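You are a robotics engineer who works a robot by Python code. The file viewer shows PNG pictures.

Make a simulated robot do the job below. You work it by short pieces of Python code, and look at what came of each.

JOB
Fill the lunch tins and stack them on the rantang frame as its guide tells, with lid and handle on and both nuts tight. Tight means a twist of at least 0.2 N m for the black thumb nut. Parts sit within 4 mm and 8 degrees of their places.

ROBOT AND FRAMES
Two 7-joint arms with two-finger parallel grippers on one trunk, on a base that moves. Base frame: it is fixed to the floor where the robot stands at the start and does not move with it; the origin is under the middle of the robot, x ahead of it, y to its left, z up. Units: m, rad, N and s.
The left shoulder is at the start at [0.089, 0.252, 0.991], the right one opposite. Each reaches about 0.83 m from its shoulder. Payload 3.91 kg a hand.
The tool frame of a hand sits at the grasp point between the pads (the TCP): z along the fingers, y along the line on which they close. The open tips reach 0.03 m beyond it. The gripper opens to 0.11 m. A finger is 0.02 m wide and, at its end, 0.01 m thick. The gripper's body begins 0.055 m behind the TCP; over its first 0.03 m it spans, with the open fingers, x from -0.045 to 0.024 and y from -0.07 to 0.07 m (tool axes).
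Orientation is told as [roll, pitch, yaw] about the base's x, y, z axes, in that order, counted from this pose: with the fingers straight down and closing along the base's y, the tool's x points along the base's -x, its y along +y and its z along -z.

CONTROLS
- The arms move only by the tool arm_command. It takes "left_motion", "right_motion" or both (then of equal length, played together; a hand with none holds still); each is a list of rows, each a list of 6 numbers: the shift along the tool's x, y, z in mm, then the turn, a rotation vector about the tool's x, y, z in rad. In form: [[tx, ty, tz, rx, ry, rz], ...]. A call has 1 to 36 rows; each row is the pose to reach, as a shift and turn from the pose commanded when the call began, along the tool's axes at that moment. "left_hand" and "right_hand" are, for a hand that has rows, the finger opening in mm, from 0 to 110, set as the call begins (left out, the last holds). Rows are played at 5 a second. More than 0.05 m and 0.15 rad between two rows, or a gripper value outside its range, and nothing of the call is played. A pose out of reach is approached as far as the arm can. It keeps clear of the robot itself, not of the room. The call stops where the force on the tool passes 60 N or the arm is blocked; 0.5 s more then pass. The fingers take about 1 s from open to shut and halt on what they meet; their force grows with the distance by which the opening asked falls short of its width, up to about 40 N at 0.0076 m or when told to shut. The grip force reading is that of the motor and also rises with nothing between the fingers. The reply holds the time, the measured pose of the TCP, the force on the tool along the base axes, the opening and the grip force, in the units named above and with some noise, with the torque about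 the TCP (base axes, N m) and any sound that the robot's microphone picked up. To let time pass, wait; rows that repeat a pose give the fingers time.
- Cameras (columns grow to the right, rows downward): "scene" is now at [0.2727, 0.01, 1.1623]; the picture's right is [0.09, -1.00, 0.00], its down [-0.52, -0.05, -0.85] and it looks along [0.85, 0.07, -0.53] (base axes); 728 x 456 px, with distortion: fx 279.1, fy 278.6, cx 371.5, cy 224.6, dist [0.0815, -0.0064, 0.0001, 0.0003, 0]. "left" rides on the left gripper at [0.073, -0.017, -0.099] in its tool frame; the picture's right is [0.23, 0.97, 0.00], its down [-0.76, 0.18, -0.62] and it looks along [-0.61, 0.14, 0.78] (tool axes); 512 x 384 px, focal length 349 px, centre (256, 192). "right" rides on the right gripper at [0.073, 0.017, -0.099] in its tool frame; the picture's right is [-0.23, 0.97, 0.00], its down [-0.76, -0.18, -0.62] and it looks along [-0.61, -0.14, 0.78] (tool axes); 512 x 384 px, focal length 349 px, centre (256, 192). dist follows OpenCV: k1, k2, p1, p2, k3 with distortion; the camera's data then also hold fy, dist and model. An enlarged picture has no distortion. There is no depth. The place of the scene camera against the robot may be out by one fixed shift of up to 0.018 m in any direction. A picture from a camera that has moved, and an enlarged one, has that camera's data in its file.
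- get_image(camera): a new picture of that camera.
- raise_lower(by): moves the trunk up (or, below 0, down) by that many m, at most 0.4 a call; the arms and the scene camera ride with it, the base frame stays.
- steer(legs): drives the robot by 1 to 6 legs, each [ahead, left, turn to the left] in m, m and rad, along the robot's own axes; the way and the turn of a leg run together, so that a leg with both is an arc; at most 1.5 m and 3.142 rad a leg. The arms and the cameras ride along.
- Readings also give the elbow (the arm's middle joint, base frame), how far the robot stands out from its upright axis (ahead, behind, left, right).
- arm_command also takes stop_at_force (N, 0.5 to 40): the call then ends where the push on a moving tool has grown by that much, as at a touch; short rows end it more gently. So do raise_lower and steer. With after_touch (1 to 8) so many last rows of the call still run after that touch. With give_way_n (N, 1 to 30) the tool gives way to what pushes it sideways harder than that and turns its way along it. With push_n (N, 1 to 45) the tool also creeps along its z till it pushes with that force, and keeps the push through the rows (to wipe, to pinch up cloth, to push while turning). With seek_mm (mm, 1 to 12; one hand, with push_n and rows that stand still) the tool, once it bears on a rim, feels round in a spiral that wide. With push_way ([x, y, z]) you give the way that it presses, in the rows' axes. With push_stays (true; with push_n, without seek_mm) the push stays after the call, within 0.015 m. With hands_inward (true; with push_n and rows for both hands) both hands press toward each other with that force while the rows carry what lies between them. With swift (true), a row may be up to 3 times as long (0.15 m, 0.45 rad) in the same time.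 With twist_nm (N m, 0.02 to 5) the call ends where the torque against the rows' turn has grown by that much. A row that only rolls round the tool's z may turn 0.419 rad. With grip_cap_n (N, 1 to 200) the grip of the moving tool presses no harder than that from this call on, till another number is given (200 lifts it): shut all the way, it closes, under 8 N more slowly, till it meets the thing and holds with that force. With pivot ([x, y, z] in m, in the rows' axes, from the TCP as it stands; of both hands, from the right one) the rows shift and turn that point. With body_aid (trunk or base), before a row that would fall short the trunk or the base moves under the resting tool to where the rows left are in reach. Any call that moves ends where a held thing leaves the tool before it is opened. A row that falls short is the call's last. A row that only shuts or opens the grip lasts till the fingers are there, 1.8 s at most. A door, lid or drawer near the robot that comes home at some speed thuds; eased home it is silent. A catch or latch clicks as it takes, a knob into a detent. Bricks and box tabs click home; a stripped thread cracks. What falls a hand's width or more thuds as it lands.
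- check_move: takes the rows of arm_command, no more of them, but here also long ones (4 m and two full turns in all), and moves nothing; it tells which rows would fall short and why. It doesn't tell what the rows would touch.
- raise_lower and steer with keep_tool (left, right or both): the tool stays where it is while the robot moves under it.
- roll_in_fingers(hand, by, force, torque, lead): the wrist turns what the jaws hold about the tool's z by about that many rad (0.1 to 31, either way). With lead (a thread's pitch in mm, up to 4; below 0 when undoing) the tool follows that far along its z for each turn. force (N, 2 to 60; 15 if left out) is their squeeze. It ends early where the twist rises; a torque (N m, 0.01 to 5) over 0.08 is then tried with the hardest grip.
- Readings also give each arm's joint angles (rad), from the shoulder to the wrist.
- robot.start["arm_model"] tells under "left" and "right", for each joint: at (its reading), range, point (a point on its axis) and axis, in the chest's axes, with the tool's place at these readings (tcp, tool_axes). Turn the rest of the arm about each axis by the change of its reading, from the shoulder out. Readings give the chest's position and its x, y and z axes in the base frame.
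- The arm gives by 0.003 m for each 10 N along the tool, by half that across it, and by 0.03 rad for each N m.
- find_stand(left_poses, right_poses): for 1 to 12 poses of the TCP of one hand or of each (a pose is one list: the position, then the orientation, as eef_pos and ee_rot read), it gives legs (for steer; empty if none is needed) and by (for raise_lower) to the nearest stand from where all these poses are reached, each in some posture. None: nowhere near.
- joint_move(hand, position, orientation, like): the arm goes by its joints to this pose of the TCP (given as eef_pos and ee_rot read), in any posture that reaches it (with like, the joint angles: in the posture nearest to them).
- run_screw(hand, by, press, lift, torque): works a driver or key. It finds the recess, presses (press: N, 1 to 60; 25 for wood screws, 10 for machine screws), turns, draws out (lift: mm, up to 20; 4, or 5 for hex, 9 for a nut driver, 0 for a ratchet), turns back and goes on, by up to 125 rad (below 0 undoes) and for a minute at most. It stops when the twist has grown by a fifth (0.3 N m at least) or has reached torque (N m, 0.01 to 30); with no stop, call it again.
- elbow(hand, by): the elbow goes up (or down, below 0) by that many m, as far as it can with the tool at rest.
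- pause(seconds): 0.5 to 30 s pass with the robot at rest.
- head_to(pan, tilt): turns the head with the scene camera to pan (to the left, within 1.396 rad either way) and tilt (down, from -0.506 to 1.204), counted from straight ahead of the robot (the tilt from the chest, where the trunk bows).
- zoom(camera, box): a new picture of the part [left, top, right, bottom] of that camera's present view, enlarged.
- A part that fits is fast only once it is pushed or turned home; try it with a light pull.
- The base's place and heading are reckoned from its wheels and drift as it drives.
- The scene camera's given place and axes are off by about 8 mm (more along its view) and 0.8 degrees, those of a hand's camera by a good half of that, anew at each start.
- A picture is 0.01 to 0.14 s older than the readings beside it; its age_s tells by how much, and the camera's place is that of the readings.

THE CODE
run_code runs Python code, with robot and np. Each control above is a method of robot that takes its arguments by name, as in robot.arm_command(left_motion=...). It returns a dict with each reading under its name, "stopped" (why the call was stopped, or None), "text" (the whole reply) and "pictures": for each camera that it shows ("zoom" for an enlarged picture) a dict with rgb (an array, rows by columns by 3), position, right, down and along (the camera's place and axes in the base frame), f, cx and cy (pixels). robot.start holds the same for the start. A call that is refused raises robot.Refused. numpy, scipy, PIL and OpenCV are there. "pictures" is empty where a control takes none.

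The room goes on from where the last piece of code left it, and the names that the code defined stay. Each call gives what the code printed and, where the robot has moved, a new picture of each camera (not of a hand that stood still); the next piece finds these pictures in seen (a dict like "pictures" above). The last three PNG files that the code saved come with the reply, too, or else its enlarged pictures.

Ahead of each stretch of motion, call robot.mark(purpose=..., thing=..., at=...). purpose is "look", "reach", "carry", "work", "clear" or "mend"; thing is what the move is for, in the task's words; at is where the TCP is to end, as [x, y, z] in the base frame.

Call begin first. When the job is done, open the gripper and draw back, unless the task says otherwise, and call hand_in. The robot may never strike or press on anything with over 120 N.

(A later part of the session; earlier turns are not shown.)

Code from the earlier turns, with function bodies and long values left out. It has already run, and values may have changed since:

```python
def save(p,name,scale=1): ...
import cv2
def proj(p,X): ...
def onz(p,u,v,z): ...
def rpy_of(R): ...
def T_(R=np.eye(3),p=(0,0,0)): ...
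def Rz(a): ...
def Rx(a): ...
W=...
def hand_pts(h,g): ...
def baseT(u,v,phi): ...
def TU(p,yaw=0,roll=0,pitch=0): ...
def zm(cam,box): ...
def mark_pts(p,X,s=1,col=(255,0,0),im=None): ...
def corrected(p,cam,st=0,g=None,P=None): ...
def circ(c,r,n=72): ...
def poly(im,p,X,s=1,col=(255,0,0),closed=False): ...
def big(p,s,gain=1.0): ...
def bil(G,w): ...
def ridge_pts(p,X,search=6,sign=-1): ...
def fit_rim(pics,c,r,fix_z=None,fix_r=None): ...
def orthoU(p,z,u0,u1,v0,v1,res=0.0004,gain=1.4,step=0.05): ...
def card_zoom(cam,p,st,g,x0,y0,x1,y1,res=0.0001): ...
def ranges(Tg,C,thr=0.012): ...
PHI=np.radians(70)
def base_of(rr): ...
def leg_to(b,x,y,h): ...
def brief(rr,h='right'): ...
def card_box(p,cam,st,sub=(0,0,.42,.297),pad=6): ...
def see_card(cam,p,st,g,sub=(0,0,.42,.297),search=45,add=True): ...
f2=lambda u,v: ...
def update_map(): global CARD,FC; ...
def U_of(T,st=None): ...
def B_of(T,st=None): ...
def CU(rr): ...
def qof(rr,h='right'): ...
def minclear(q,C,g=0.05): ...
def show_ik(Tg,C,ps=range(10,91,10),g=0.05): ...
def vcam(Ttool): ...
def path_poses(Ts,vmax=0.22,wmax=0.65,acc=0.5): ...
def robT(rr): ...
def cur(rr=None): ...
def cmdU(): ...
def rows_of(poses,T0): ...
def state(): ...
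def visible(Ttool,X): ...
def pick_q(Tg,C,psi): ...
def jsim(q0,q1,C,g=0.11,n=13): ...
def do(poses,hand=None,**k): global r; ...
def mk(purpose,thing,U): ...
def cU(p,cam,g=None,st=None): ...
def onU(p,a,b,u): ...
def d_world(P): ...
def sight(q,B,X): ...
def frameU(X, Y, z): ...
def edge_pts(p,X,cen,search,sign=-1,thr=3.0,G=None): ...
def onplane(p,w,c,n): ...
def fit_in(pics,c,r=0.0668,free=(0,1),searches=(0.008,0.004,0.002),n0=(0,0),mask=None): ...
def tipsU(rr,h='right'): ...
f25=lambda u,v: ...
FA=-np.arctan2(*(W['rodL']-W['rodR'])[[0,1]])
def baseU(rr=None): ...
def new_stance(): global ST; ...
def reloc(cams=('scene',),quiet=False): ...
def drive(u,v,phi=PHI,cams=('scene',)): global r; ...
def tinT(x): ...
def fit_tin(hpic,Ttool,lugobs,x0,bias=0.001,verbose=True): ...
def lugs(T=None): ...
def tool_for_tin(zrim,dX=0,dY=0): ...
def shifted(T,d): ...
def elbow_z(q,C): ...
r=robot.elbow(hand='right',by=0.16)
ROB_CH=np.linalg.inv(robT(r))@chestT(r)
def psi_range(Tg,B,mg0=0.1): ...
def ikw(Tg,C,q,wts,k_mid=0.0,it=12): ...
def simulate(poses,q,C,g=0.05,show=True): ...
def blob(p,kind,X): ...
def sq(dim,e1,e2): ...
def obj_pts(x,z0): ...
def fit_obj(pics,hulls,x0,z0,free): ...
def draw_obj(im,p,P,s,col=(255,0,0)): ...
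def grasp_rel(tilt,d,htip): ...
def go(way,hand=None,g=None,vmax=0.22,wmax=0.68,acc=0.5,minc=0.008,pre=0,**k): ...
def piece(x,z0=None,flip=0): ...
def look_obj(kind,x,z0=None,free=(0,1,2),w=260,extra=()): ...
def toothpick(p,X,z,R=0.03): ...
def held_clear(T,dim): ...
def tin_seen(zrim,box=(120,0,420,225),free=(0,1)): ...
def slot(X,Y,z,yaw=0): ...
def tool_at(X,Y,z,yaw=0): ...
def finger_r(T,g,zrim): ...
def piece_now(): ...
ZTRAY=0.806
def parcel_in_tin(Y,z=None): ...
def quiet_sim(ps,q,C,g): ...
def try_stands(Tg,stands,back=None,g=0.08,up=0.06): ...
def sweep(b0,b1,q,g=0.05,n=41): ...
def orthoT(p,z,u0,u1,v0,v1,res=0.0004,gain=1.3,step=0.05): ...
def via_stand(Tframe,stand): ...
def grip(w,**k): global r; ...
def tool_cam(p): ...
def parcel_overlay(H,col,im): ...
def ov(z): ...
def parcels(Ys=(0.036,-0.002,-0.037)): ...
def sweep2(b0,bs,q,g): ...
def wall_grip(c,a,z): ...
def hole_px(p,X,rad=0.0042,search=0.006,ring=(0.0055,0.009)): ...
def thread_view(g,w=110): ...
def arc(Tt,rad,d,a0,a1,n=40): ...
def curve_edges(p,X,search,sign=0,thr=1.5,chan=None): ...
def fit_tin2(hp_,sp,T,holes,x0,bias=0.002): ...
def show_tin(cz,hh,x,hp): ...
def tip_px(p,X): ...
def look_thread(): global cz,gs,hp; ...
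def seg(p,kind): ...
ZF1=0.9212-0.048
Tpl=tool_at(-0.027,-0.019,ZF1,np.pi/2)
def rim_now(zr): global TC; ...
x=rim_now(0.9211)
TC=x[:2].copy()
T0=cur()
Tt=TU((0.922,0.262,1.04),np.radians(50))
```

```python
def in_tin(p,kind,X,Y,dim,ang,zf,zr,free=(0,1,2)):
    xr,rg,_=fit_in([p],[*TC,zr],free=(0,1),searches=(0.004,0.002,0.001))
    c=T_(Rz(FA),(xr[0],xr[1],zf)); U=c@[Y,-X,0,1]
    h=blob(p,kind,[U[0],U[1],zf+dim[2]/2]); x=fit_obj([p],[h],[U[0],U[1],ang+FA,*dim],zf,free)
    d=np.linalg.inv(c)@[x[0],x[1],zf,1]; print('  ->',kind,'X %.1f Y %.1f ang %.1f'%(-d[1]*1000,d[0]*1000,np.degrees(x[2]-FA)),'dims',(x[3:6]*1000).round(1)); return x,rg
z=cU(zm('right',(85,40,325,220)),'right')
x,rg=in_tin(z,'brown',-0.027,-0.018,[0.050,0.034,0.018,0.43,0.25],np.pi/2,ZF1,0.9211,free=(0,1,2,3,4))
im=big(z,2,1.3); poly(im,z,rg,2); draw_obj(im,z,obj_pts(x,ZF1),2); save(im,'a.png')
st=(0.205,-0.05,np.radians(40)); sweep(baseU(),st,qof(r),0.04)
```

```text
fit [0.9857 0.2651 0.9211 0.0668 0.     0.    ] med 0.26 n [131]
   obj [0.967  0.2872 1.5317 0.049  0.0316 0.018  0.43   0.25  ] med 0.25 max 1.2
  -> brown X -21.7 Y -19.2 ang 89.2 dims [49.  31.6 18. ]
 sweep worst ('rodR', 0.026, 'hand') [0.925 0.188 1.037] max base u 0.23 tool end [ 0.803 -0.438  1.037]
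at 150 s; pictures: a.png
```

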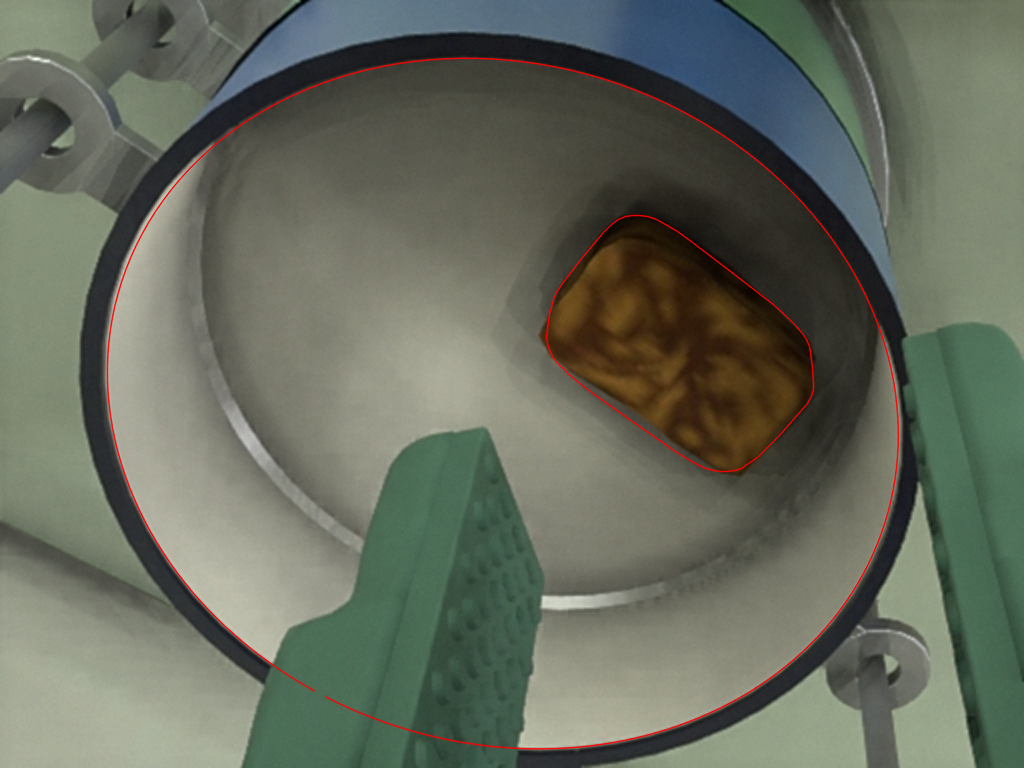

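```python
xr,rg,pts=fit_in([z],[*TC,0.9211],free=(0,1,2),searches=(0.004,0.002,0.001))
xr2,rg2,pts=fit_in([z],xr[:3],free=(0,1,2,4,5),searches=(0.002,0.001))
im=big(z,2,1.3); poly(im,z,rg,2); 
for rr,dz in((0.0668,-0.045),(0.064,-0.045),(0.064,-0.048)): poly(im,z,circ([xr[0],xr[1],xr[2]+dz],rr),2,(0,255,255))
for k in('rodL','rodR'): poly(im,z,[[*W[k][:2],0.809],W[k]],2,(0,255,0))
save(im,'a.png')
h=blob(z,'brown',[0.967,0.287,0.88])
for hh in(0.014,0.018,0.022):
    zf=xr[2]-0.048
    x=fit_obj([z],[h],[0.967,0.287,1.53,0.049,0.032,hh,0.43,0.25],zf,(0,1,2,3,4)); print(hh,(x[:2]-xr[:2])*1000)
```

```text
fit [0.9851 0.2648 0.9222 0.0668 0.     0.    ] med 0.13 n [147]
   fit [0.9848 0.2647 0.9228 0.0668 0.0103 0.0022] med 0.1 n [149]
   obj [0.9676 0.2875 1.5143 0.0497 0.0328 0.014  0.43   0.25  ] med 0.21 max 1.2
0.014 [-17.479   22.6666]
   obj [0.9666 0.2869 1.532  0.0488 0.0315 0.018  0.43   0.25  ] med 0.25 max 1.2
0.018 [-18.4271  22.1025]
   obj [0.9656 0.2864 1.5519 0.0479 0.0299 0.022  0.43   0.25  ] med 0.29 max 1.2
0.022 [-19.4576  21.5182]
at 150 s; pictures: a.png
```

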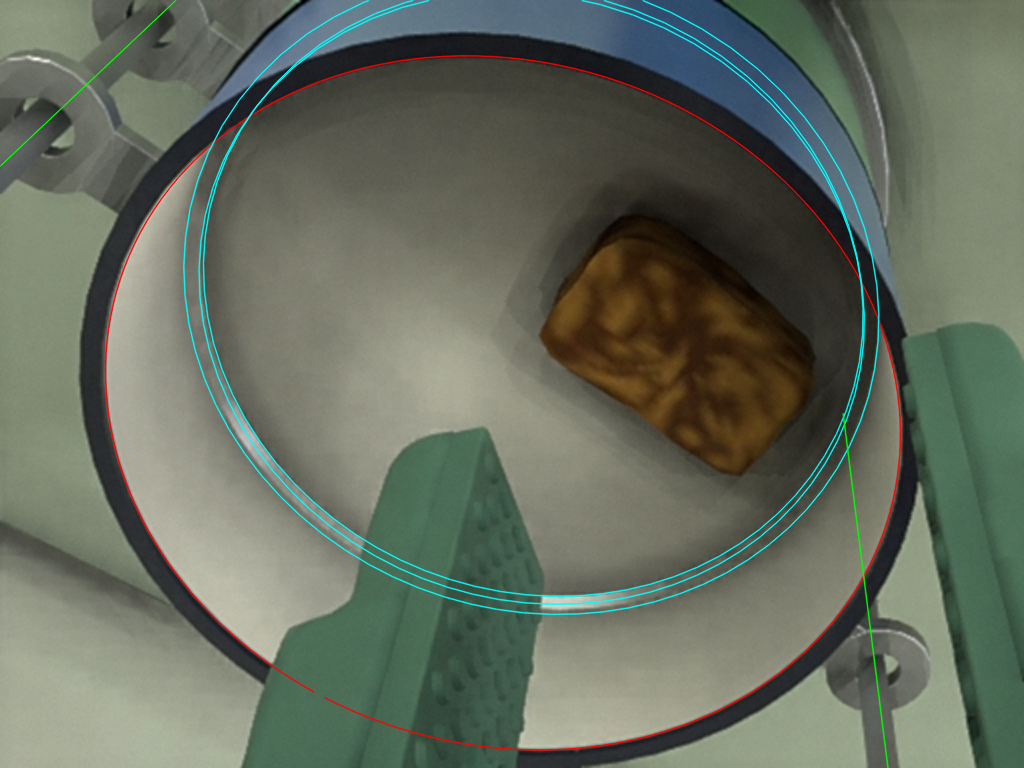

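```python
ZB1=z; XR1=xr.copy(); HB1=h
st=(0.2,-0.06,np.radians(40)); sweep(baseU(),st,qof(r),0.04)
mk('reach','brown piece (tempeh) 2',[0.738,-0.566,0.84])
gs=drive(*st)
```

```text
sweep worst ('rodR', 0.026, 'hand') [0.925 0.187 1.037] max base u 0.228 tool end [ 0.798 -0.448  1.037]
leg [-0.3007 -0.2    -0.5231]
t 152.9 stopped None | tcp [0.897, -0.188, 1.0398] [0.001, 0.008, 0.661] F [-0.6, 0.2, 0.8] Tq [0.03, 0.01, 0.0] grip 0.0406 0.1 q [1.014, 2.173, -1.117, 1.731, 2.007, -1.187, -0.065] base [0.2105, 0.0014, 1.009]
scene S116 card matches 17
rms 1.64 n 17 bad [('S116', 'card', 46, np.float64(6.4))]
('st', 13) [ 0.6  4.7 -0.1] +- [1.  1.4 1.8]
  base [ 0.2034 -0.0565  0.7089]
  U tcp [ 0.8033 -0.4404  1.0398] rpy [0.001 0.008 0.361] psi 57 clear ('shelf', 0.137, 'wrist')
at 153 s; pictures: scene, right, left, 370_zoom.png
```

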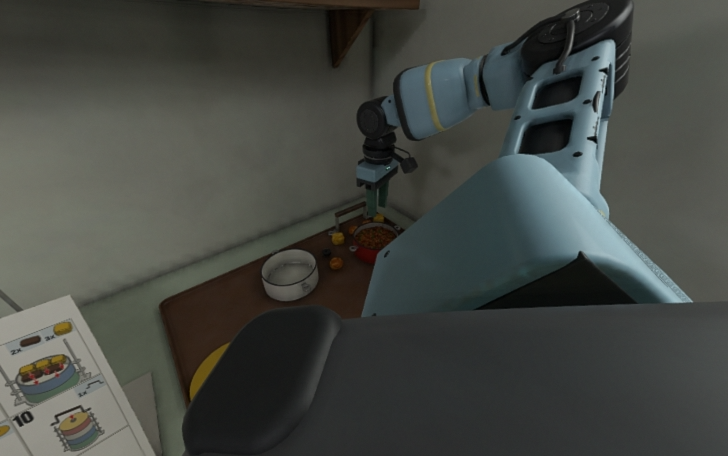

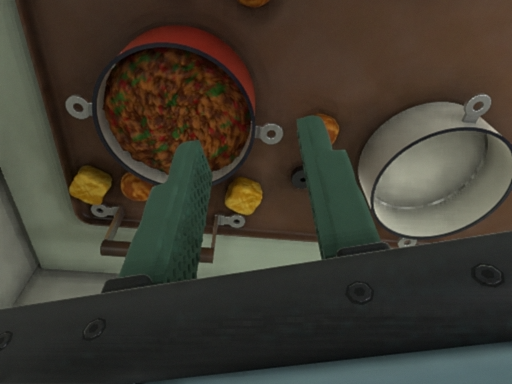

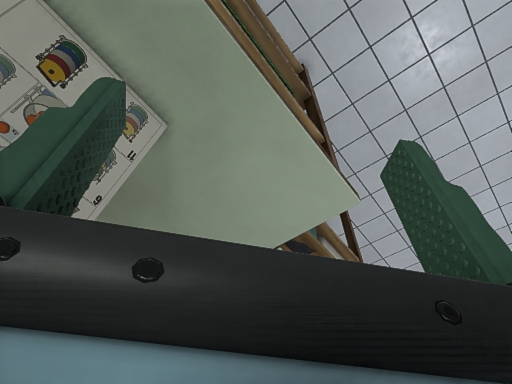

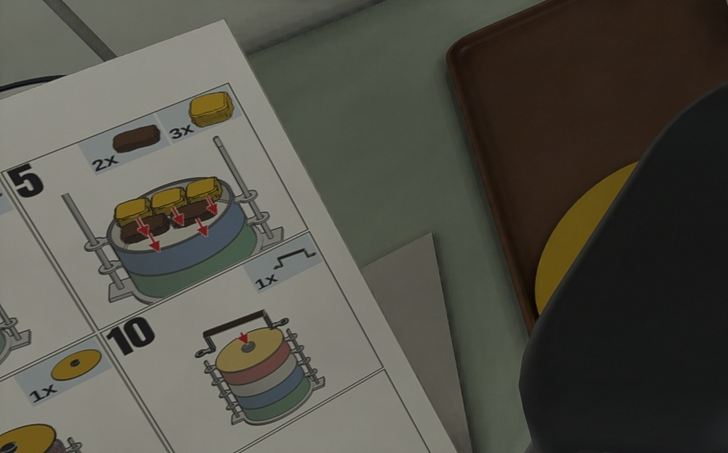

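```python
PT2=cU(seen['right'],'right'); PT2a=cU(zm('right',(50,130,210,250)),'right'); PT2b=cU(zm('right',(190,110,350,230)),'right'); PT2c=cU(zm('right',(55,10,295,190)),'right')
x,_,_=fit_in([PT2],[0.9115,-0.2403,0.863],free=(0,1))
Tp=TU((0.734,-0.568,0.885),np.radians(15))
_=go([TU((0.752,-0.535,0.96),np.radians(17)),Tp],hand=50)
zb2=cU(zm('right',(150,35,340,178)),'right')
h=blob(zb2,'brown',[0.738,-0.566,0.815])
xb=fit_obj([zb2],[h],[0.738,-0.566,np.radians(15),0.049,0.032,0.018,0.43,0.25],ZTRAY,(0,1,2,3,4))
im=big(zb2,2,1.4); draw_obj(im,zb2,obj_pts(xb,ZTRAY),2); save(im,'a.png')
```

```text
fit [ 0.9129 -0.2348  0.863   0.0668  0.      0.    ] med 0.28 n [159]
 plan 7 rows, worst ('wall', 0.085, 'fore') psi 42 
t 154.7 stopped None | tcp [0.8683, -0.3313, 0.8855] [-0.002, -0.003, 0.563] F [-0.1, 0.5, -0.5] Tq [0.01, -0.02, 0.01] grip 0.0503 0.0 q [1.232, 2.107, -1.805, 1.564, 2.054, -0.782, -0.347] base [0.2105, 0.0012, 1.009]
   > right joints allow a turn about the tool's z of: [3.84, -2.793]
  U tcp [ 0.7335 -0.5688  0.8855] rpy [-0.002 -0.003  0.263] psi 40 clear ('wall', 0.086, 'fore')
   obj [ 0.7357 -0.5774  0.4163  0.0524  0.034   0.018   0.43    0.25  ] med 0.37 max 2.8
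at 155 s; pictures: scene, right, a.png
```

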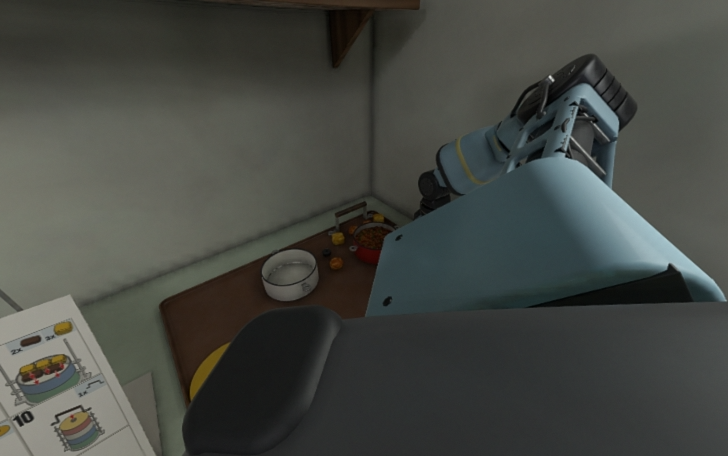

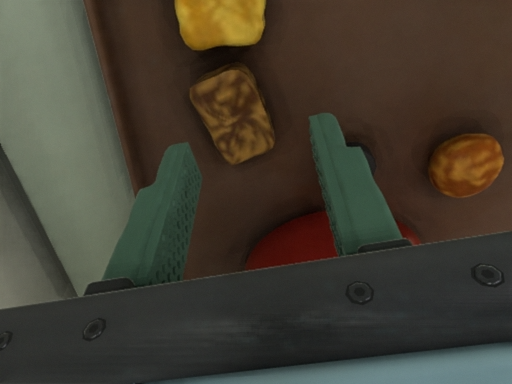

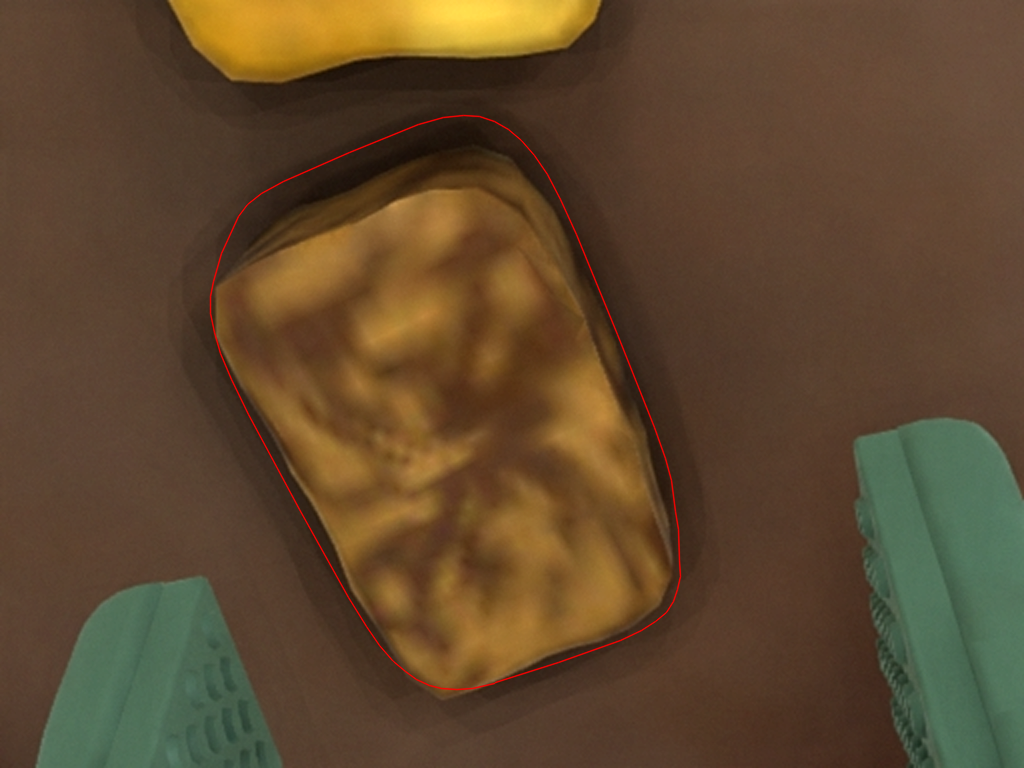

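```python
hm=(np.array([(217,290),(300,210),(400,170),(470,147),(510,158),(555,215),(580,280),(620,370),(650,460),(672,570),(660,605),(490,685),(445,698),(390,650),(350,595),(290,470),(217,340)])+.5)/2-.5
for hh in (0.016,0.02):
    xb=fit_obj([zb2],[hm],[0.738,-0.574,np.radians(20),0.049,0.032,hh,0.43,0.25],ZTRAY,(0,1,2,3,4))
xb=fit_obj([zb2],[hm],[0.738,-0.574,np.radians(20),0.049,0.032,0.018,0.43,0.25],ZTRAY,(0,1,2,3,4))
im=big(zb2,2,1.4); draw_obj(im,zb2,obj_pts(xb,ZTRAY),2); save(im,'a.png')
PY1=cU(robot.get_image(camera='right')['pictures']['right'],'right')
print('tray edge',[onz(PY1,*w,0.812).round(3) for w in((88,30),(125,150))], 'nut',onz(PY1,362,160,0.815))
```

```text
obj [ 0.7378 -0.5777  0.4181  0.0502  0.0339  0.016   0.43    0.25  ] med 0.33 max 1.1
   obj [ 0.7366 -0.5775  0.4319  0.0483  0.033   0.02    0.43    0.25  ] med 0.36 max 1.2
   obj [ 0.7372 -0.5776  0.4253  0.0493  0.0335  0.018   0.43    0.25  ] med 0.34 max 1.0
tray edge [array([ 0.698, -0.646,  0.812]), array([ 0.763, -0.641,  0.812])] nut [ 0.7628 -0.5033  0.815 ]
at 155 s; pictures: a.png
```

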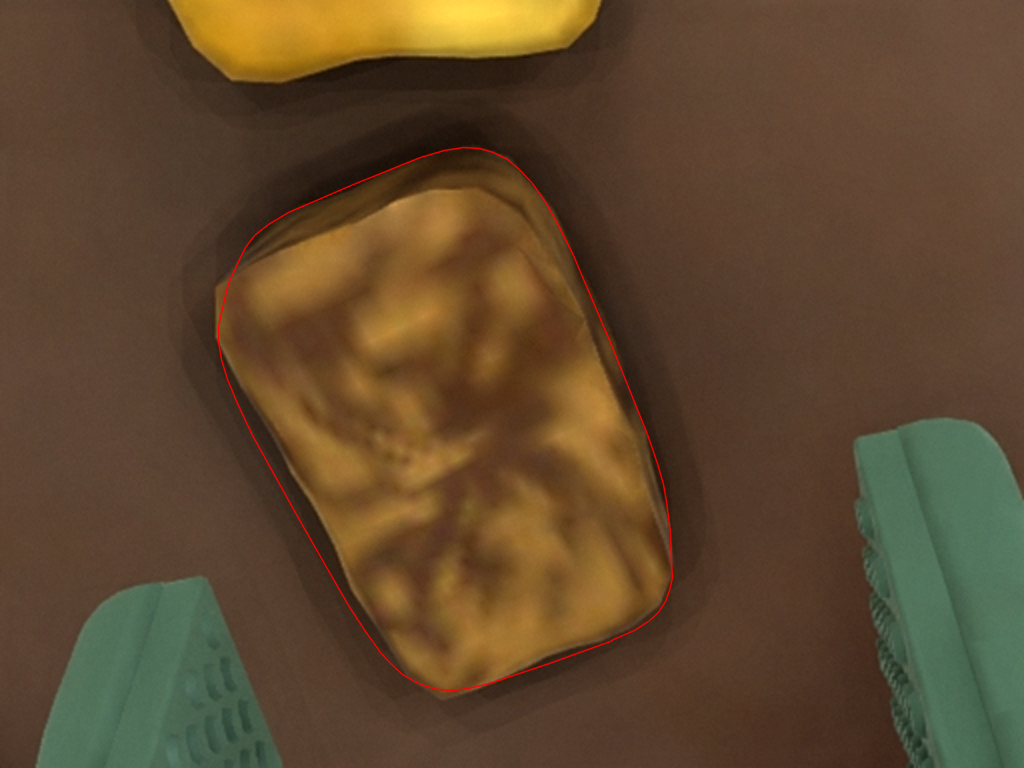

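```python
ψ=xb[2]-0.01
Tg=TU((xb[0],xb[1],ZTRAY+0.033),ψ); Tg=shifted(Tg,0.006*Tg[:3,0])
mk('reach','brown piece (tempeh) 2',Tg)
_=go([shifted(Tg,[0,0,0.022]),Tg],vmax=0.12,g=0.05,hand=46)
zb=cU(zm('right',(130,60,400,262)),'right'); im=big(zb,2,1.4); draw_obj(im,zb,obj_pts(xb,ZTRAY),2); save(im,'a.png'); ZG2=zb; TG2=cur()
```

```text
plan 4 rows, worst ('wall', 0.077, 'fore') psi 37 
t 155.8 stopped None | tcp [0.8693, -0.3437, 0.8382] [-0.002, -0.003, 0.709] F [0.1, 0.2, -0.2] Tq [0.02, 0.02, -0.01] grip 0.0464 0.2 q [1.332, 2.012, -1.977, 1.459, 2.091, -0.707, -0.557] base [0.2105, 0.0012, 1.009]
   > right joints allow a turn about the tool's z of: [4.014, -2.443]
  U tcp [ 0.7308 -0.581   0.8382] rpy [-0.002 -0.003  0.409] psi 37 clear ('wall', 0.078, 'fore')
at 156 s; pictures: scene, right, a.png
```

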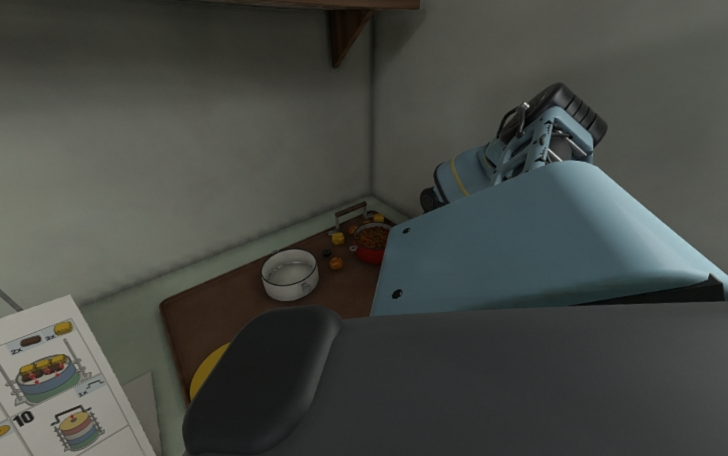

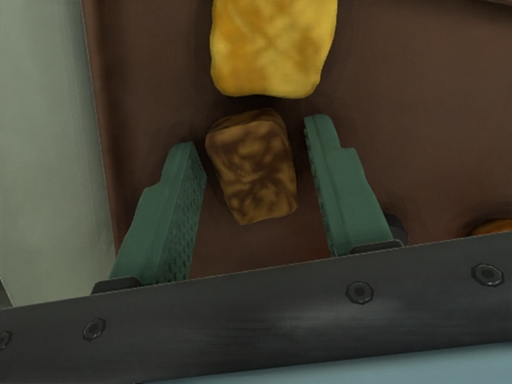

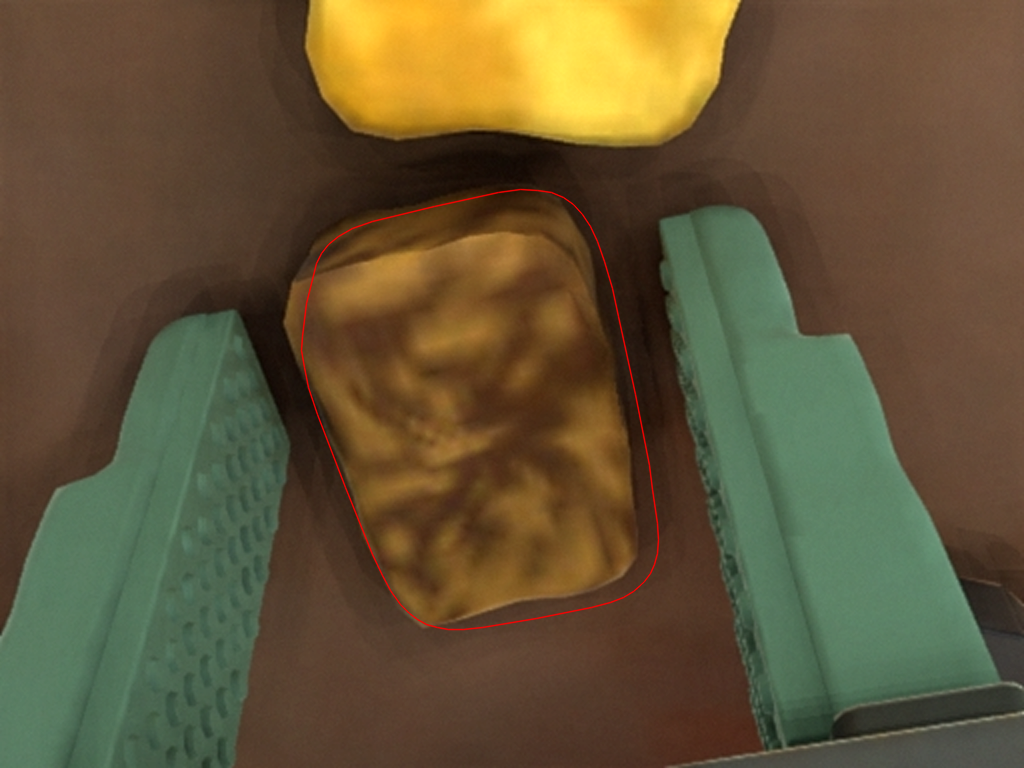

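```python
PY1b=cU(robot.get_image(camera='right')['pictures']['right'],'right')
grip(0,grip_cap_n=6)
if r['right_finger_force']<3: grip(0)
```

```text
t 157.4 stopped None | tcp [0.8693, -0.3435, 0.8382] [-0.002, -0.003, 0.709] F [0.0, 0.4, 1.2] Tq [0.01, 0.01, 0.01] grip 0.0291 3.6 q [1.332, 2.012, -1.977, 1.459, 2.091, -0.707, -0.555] base [0.2105, 0.0012, 1.009]
   > right joints allow a turn about the tool's z of: [4.014, -2.443]
at 157 s; pictures: scene, right
```

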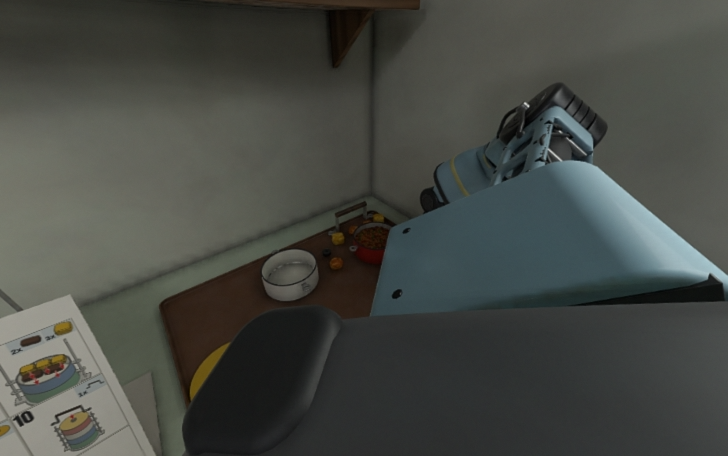

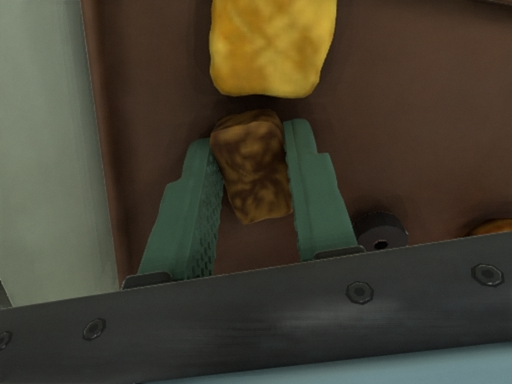

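```python
HELD=np.linalg.inv(TU((0,0,0.0322),0))@T_(p=(0.007,0,0))
TC=np.array([0.9852,0.2640])
Tpl=tool_at(0.029,-0.019,ZF1,-np.pi/2); print(Tpl[:3,3],rpy_of(Tpl[:3,:3]),finger_r(Tpl,0.039,0.9212))
Ttr=TU((0.92,0.262,1.04),FA-np.pi/2)
for v in(0.30,0.35):
    st=(0.205,v,PHI); Tv=via_stand(Ttr,st); C=CU(r)
    ps=path_poses([cur(),shifted(cur(),[0,0,0.05]),Tv]); print(len(ps))
    q=simulate(ps,qof(r),C,0.03)
    sweep(baseU(),st,q,0.03)
    C2=baseT(*st)@ROB_CH
    q2=simulate(path_poses([Ttr,shifted(Tpl,[0,0,0.075]),Tpl]),q,C2,0.03)
```

```text
[0.9656 0.2425 0.9054] [ 0.      0.     -1.5963] 0.0639
24
 sim end q [ 0.64  2.29 -1.06  1.72  2.31 -0.96  2.23] psi 37 worst ('wall', 0.076, 'fore', 1) joint margin 0.25
 sweep worst ('rodR', 0.023, 'hand') [0.926 0.175 1.037] max base u 0.227 tool end [0.92  0.265 1.037]
 sim end q [ 0.67  1.95 -1.2   1.46  2.19 -0.83  2.17] psi 38 worst ('rodL', 0.004, 'hand', 3) joint margin 0.30
24
 sim end q [ 0.73  2.33 -1.21  1.71  2.34 -0.95  2.1 ] psi 36 worst ('wall', 0.076, 'fore', 1) joint margin 0.23
 sweep worst ('rodR', 0.025, 'hand') [0.924 0.188 1.037] max base u 0.23 tool end [0.92  0.265 1.037]
 sim end q [ 0.81  1.98 -1.4   1.44  2.25 -0.82  2.04] psi 35 worst ('rodL', 0.004, 'hand', 3) joint margin 0.26
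at 157 s; pictures: none, as the robot has not moved
```

```python
STF=(0.205,0.30,PHI)
Ttr=TU((0.92,0.258,1.04),np.radians(-72))
mk('carry','brown piece (tempeh) 2',Tpl)
T0=cur(); Tv=via_stand(Ttr,STF)
_=go([shifted(T0,[0,0,0.035]),TU(T0[:3,3]+[0.01,0.015,0.12],np.radians(-25)),Tv],g=0.03,wmax=0.72)
c,mu=sweep(baseU(),STF,qof(r),0.03)
if c>0.015 and r['right_grip_width']>0.02: gs=drive(*STF)
```

```text
plan 19 rows, worst ('wall', 0.076, 'fore') psi 36 
t 161.5 stopped None | tcp [0.9015, -0.1893, 1.0396] [-0.005, -0.002, -1.466] F [0.0, 0.4, -0.5] Tq [-0.03, 0.0, 0.01] grip 0.0266 3.5 q [0.557, 2.318, -1.056, 1.712, 2.405, -0.916, 1.815] base [0.2105, 0.0012, 1.009]
   > right joints allow a turn about the tool's z of: [1.396, -5.061]
  U tcp [ 0.8072 -0.443   1.0396] rpy [-0.005 -0.002 -1.766] psi 32 clear ('shelf', 0.129, 'fore')
 sweep worst ('rodR', 0.022, 'hand') [0.927 0.174 1.038] max base u 0.227 tool end [0.921 0.264 1.038]
leg [0.2975 0.2039 0.5128]
t 164.3 stopped None | tcp [0.8045, 0.5112, 1.0407] [-0.005, 0.0, -0.951] F [-0.7, -0.2, 0.4] Tq [-0.01, -0.01, 0.01] grip 0.0266 4.3 q [0.559, 2.318, -1.056, 1.712, 2.405, -0.916, 1.812] base [0.1111, 0.3402, 1.521]
scene S117 card matches 52
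rms 0.51 n 52 bad []
('st', 14) [ 0.8  5.6 -4.5] +- [1.  1.1 1.4]
  base [0.2104 0.2964 1.2165]
  U tcp [0.9232 0.2516 1.0407] rpy [-0.005  0.    -1.256] psi 32 clear ('shelf', 0.042, 'fore')
at 164 s; pictures: scene, right, left, 391_zoom.png
```

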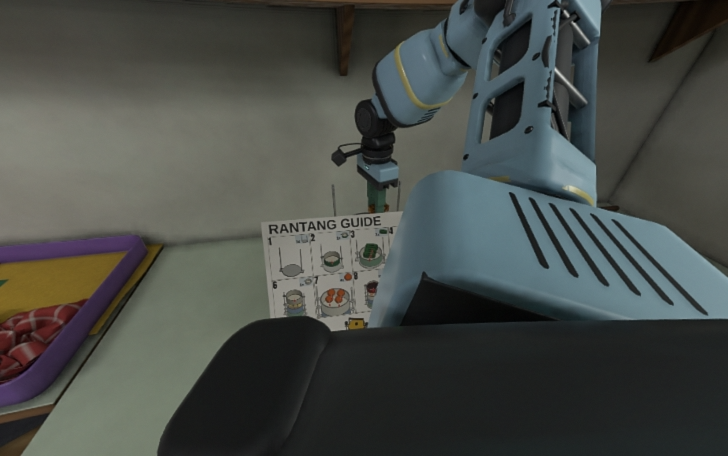

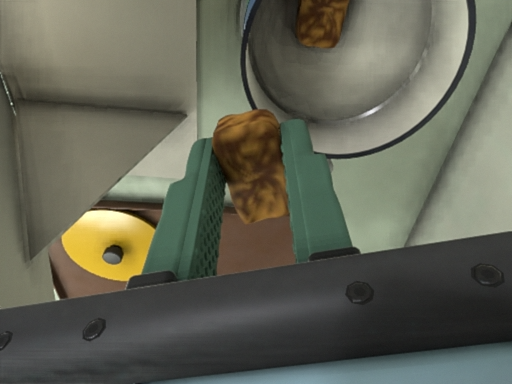

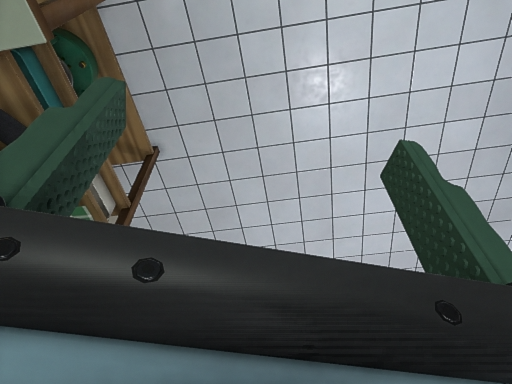

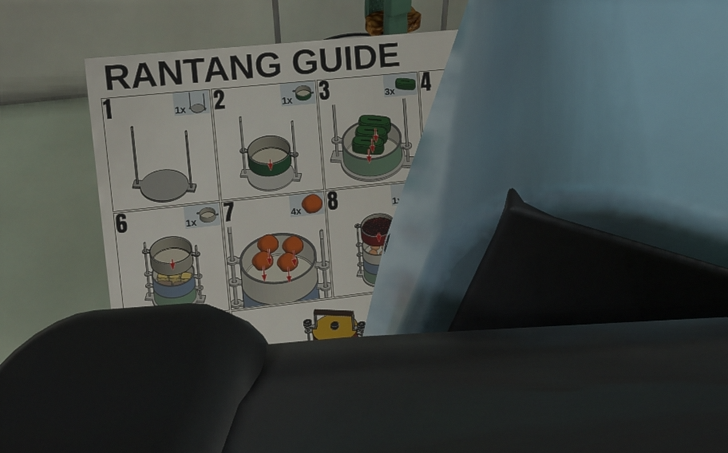

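```python
cz=cU(zm('scene',(315,130,455,218)),'scene',gs['scene']); im=big(cz,2,1.6)
T=cur(); hp_,hr_=hand_pts('right',0.027)
for P,R_ in list(zip(hp_,hr_))[-6:]:
    X=(T@np.r_[P,1])[:3]; w=(proj(cz,X)+.5)*2; cv2.circle(im,tuple(w.round().astype(int)),int(2*R_*cz['f']/np.linalg.norm(X-cz['position'])),(255,0,0),1)
mark_pts(cz,[W['rodL'],W['rodR'],(T@[0.073,0.017,-0.099,1])[:3]],2,(0,255,255),im=im)
save(im,'a.png')
z=cU(zm('right',(230,0,490,195)),'right')
xr,rg,pts=fit_in([z],[*TC,0.9211],free=(0,1,2),searches=(0.004,0.002,0.001))
im=big(z,2,1.3); poly(im,z,rg,2)
for X_,col in((-0.022,(0,255,255)),(-0.027,(0,255,0))):
    draw_obj(im,z,obj_pts([xr[0]-0.019-X_*-FA*-1*0,xr[1]-X_,1.54,0.049,0.032,0.018,0.43,0.25],xr[2]-0.048),2,col)
save(im,'b.png')
```

```text
fit [0.9854 0.266  0.9222 0.0668 0.     0.    ] med 0.08 n [97]
at 164 s; pictures: a.png, b.png
```

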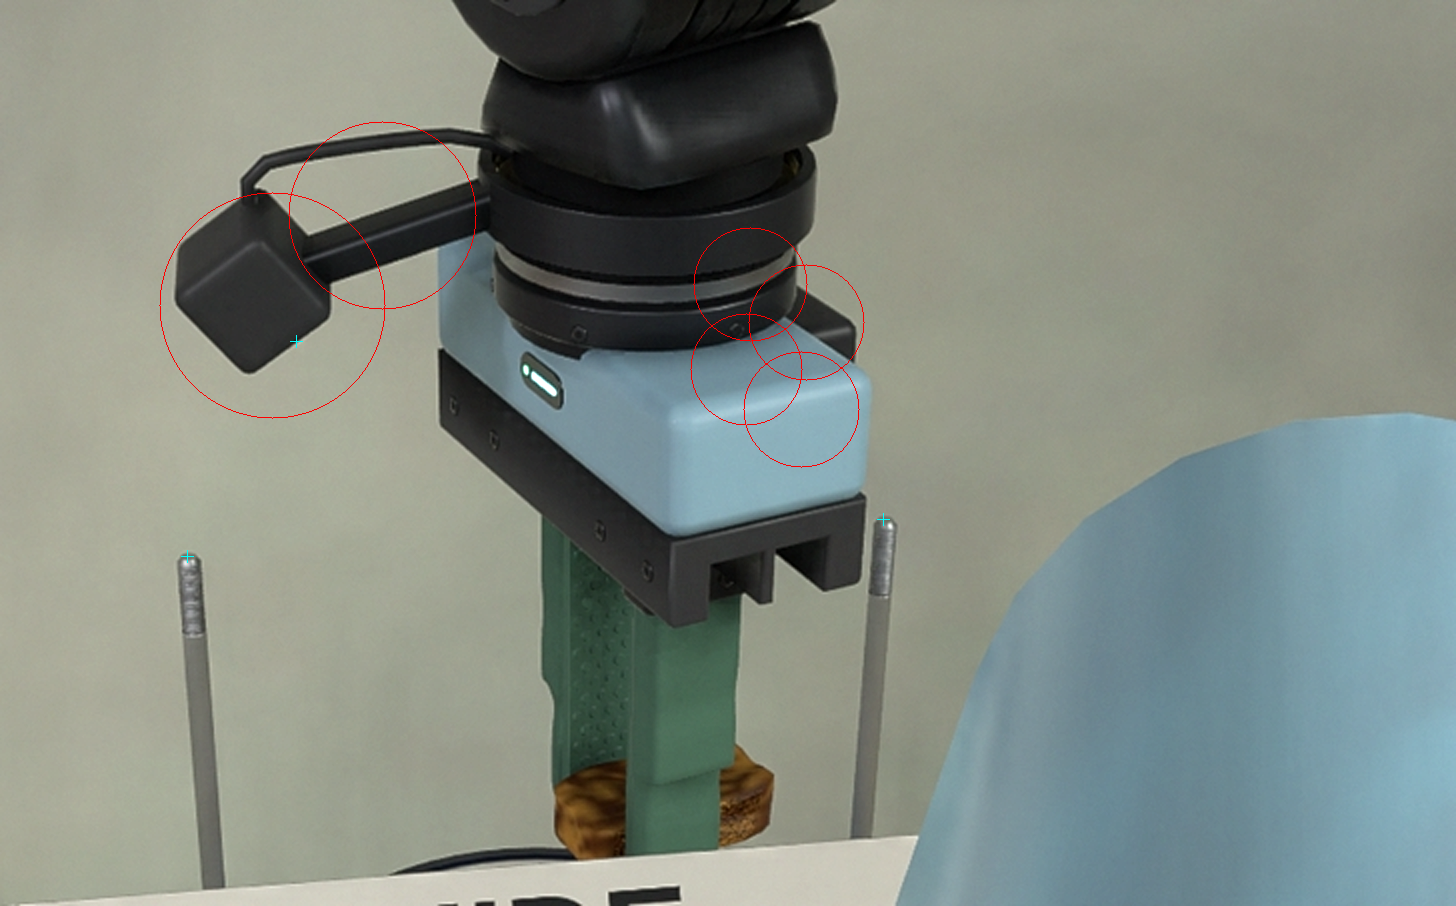

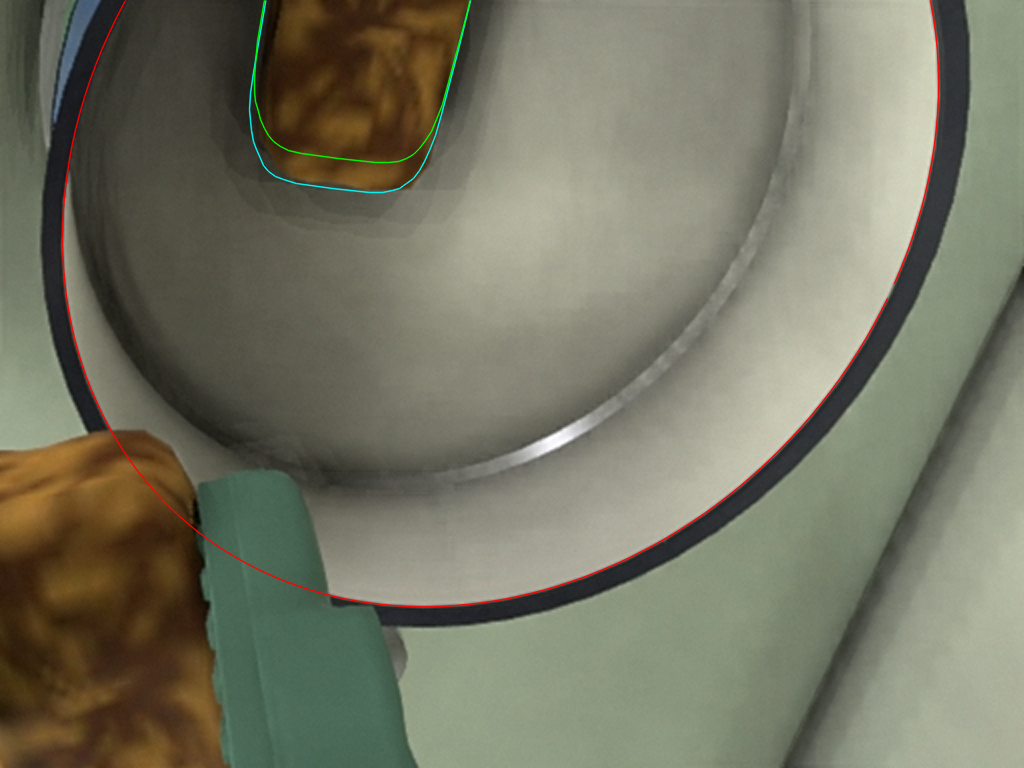

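```python
TC=np.array([0.9853,0.2647]); ZF1=0.8735
def lean_at(X,Y,z,yaw,lean):
    """tool pose with the held piece at the slot, the whole hand leaned to the right (about the piece's underside centre)"""
    S=slot(X,Y,z,0); return S@T_(Rx(lean))@T_(Rz(yaw))@np.linalg.inv(HELD)
L3=np.radians(3)
Tpl=lean_at(0.0295,-0.019,ZF1+0.003,-np.pi/2,L3); print(Tpl[:3,3],Tpl[:3,2],finger_r(Tpl,0.039,0.9215))
print(minclear(ikw(Tpl,CU(r),qof(r),[1]*7,0,it=60)[0],CU(r),0.03))
_=go([shifted(Tpl,[-0.008,0,0.095]),shifted(Tpl,[0,0,0.052])],vmax=0.16,g=0.027,minc=0.004)
z=cU(robot.get_image(camera='right')['pictures']['right'],'right')
xr,rg,pts=fit_in([z],[*TC,0.9218],free=(0,1,2),searches=(0.004,0.002,0.001))
im=big(z,2,1.3); poly(im,z,rg,2)
draw_obj(im,z,obj_pts([TC[0]-0.019,TC[1]+0.022,1.54,0.049,0.032,0.018,0.43,0.25],ZF1),2,(0,255,255))
Th=cur()@HELD; draw_obj(im,z,(sq([0.049,0.027,0.018],0.43,0.25)+[0,0,0.009])@Th[:3,:3].T+Th[:3,3],2,(0,255,0))
save(im,'a.png')
cz=cU(zm('scene',(315,150,455,238)),'scene',gs['scene']); save(big(cz,1,1.6),'b.png')
```

```text
[0.9657 0.241  0.909 ] [ 0.0013  0.0523 -0.9986] 0.0648
('rodR', 0.009, 'hand')
 plan 6 rows, worst ('rodR', 0.009, 'hand') psi 38 
t 165.9 stopped None | tcp [0.8496, 0.515, 0.9611] [0.001, 0.048, -1.286] F [-0.2, 0.0, -0.8] Tq [0.0, 0.04, -0.02] grip 0.0266 3.5 q [0.536, 2.086, -1.115, 1.506, 2.4, -0.833, 2.049] base [0.111, 0.3404, 1.521]
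   > right joints allow a turn about the tool's z of: [1.222, -5.236]
  U tcp [0.9674 0.2417 0.9611] rpy [ 0.001  0.048 -1.591] psi 33 clear ('rodR', 0.009, 'hand')
   fit [0.9862 0.2652 0.9222 0.0668 0.     0.    ] med 0.08 n [83]
at 166 s; pictures: scene, right, a.png, b.png
```

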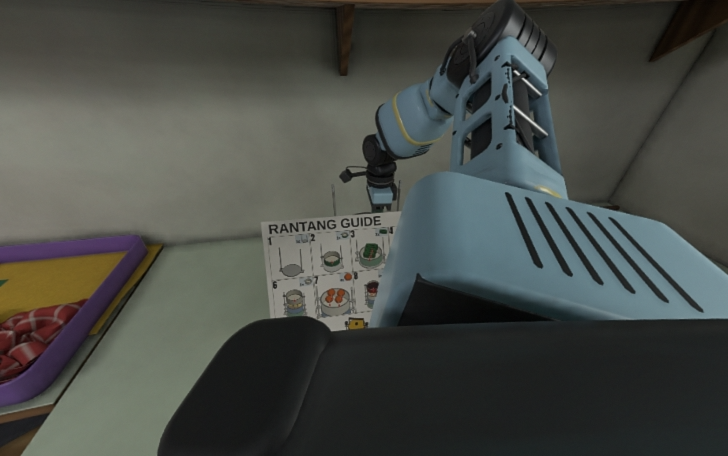

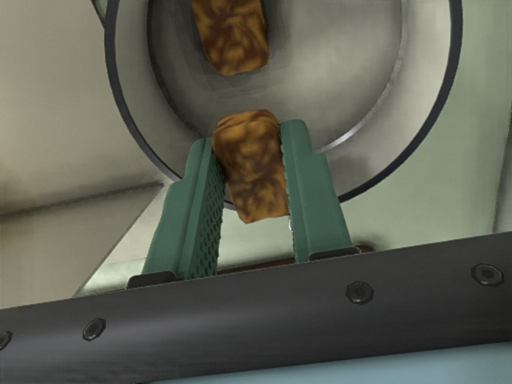

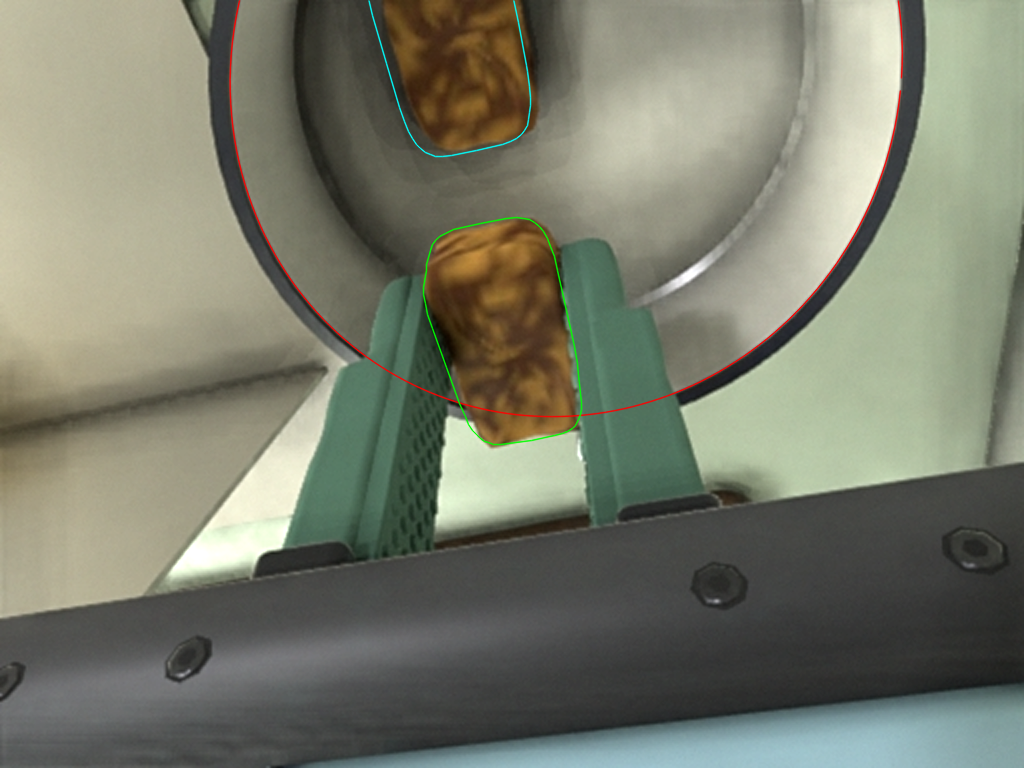

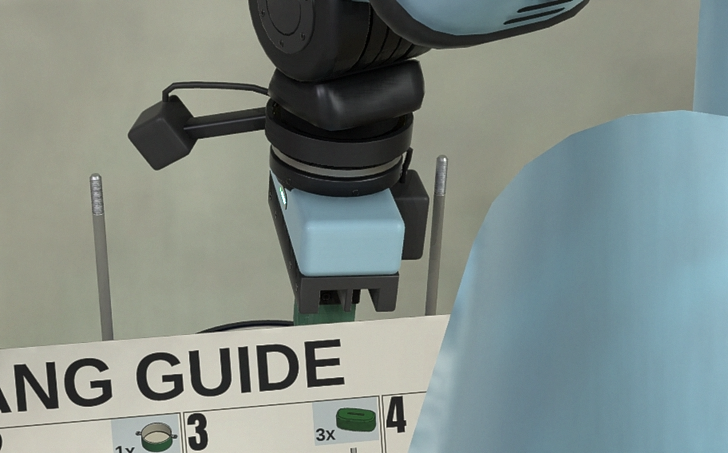

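```python
TC=np.array([0.9860,0.2647])
Tpl=lean_at(0.0295,-0.0195,ZF1+0.004,-np.pi/2,L3)
_=go([shifted(Tpl,[0,0,0.03]),Tpl],vmax=0.08,g=0.027,minc=0.004)
def tin_view(zr,objs=(),held=None,s=2):
    z=cU(robot.get_image(camera='right')['pictures']['right'],'right')
    msk=lambda p,w:(w[:,1]<290-w[:,0]*0.15)&((w[:,0]<135)|(w[:,0]>375)|(w[:,1]<100))
    xr,rg,pts=fit_in([z],[*TC,zr],free=(0,1),searches=(0.004,0.002,0.001),mask=msk)
    im=big(z,s,1.3); poly(im,z,rg,s)
    for (X,Y,dim,ang,zf) in objs:
        c=T_(Rz(FA),(xr[0],xr[1],zf))@[Y,-X,0,1]; draw_obj(im,z,obj_pts([c[0],c[1],ang+FA,*dim],zf),s,(0,255,255))
    if held is not None:
        Th=cur()@HELD; draw_obj(im,z,(sq(held[:3],*held[3:])+[0,0,held[2]/2])@Th[:3,:3].T+Th[:3,3],s,(0,255,0))
        d=np.linalg.inv(T_(Rz(FA),(xr[0],xr[1],0)))@Th; print('  held: X %.1f Y %.1f z %.4f'%(-d[1,3]*1000,d[0,3]*1000,d[2,3]))
    save(im,'a.png'); return z,xr
BD=[0.049,0.032,0.018,0.43,0.25]
z,xr=tin_view(0.9222,[(-0.022,-0.019,BD,np.pi/2,ZF1)],[0.049,0.027,0.018,0.43,0.25])
```

```text
plan 4 rows, worst ('rodR', 0.009, 'hand') psi 35 
t 167.2 stopped None | tcp [0.8473, 0.512, 0.9091] [0.002, 0.058, -1.295] F [-0.6, 0.2, 0.5] Tq [-0.02, -0.03, 0.0] grip 0.0266 3.6 q [0.515, 1.988, -1.145, 1.485, 2.37, -0.74, 2.066] base [0.1111, 0.3404, 1.521]
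   > right joints allow a turn about the tool's z of: [1.222, -5.236]
  U tcp [0.9643 0.2395 0.9091] rpy [ 0.002  0.058 -1.6  ] psi 32 clear ('rodR', 0.01, 'hand')
   fit [0.9889 0.267  0.9222 0.0668 0.     0.    ] med 0.07 n [32]
  held: X 33.2 Y -23.9 z 0.8765
at 167 s; pictures: scene, right, a.png
```

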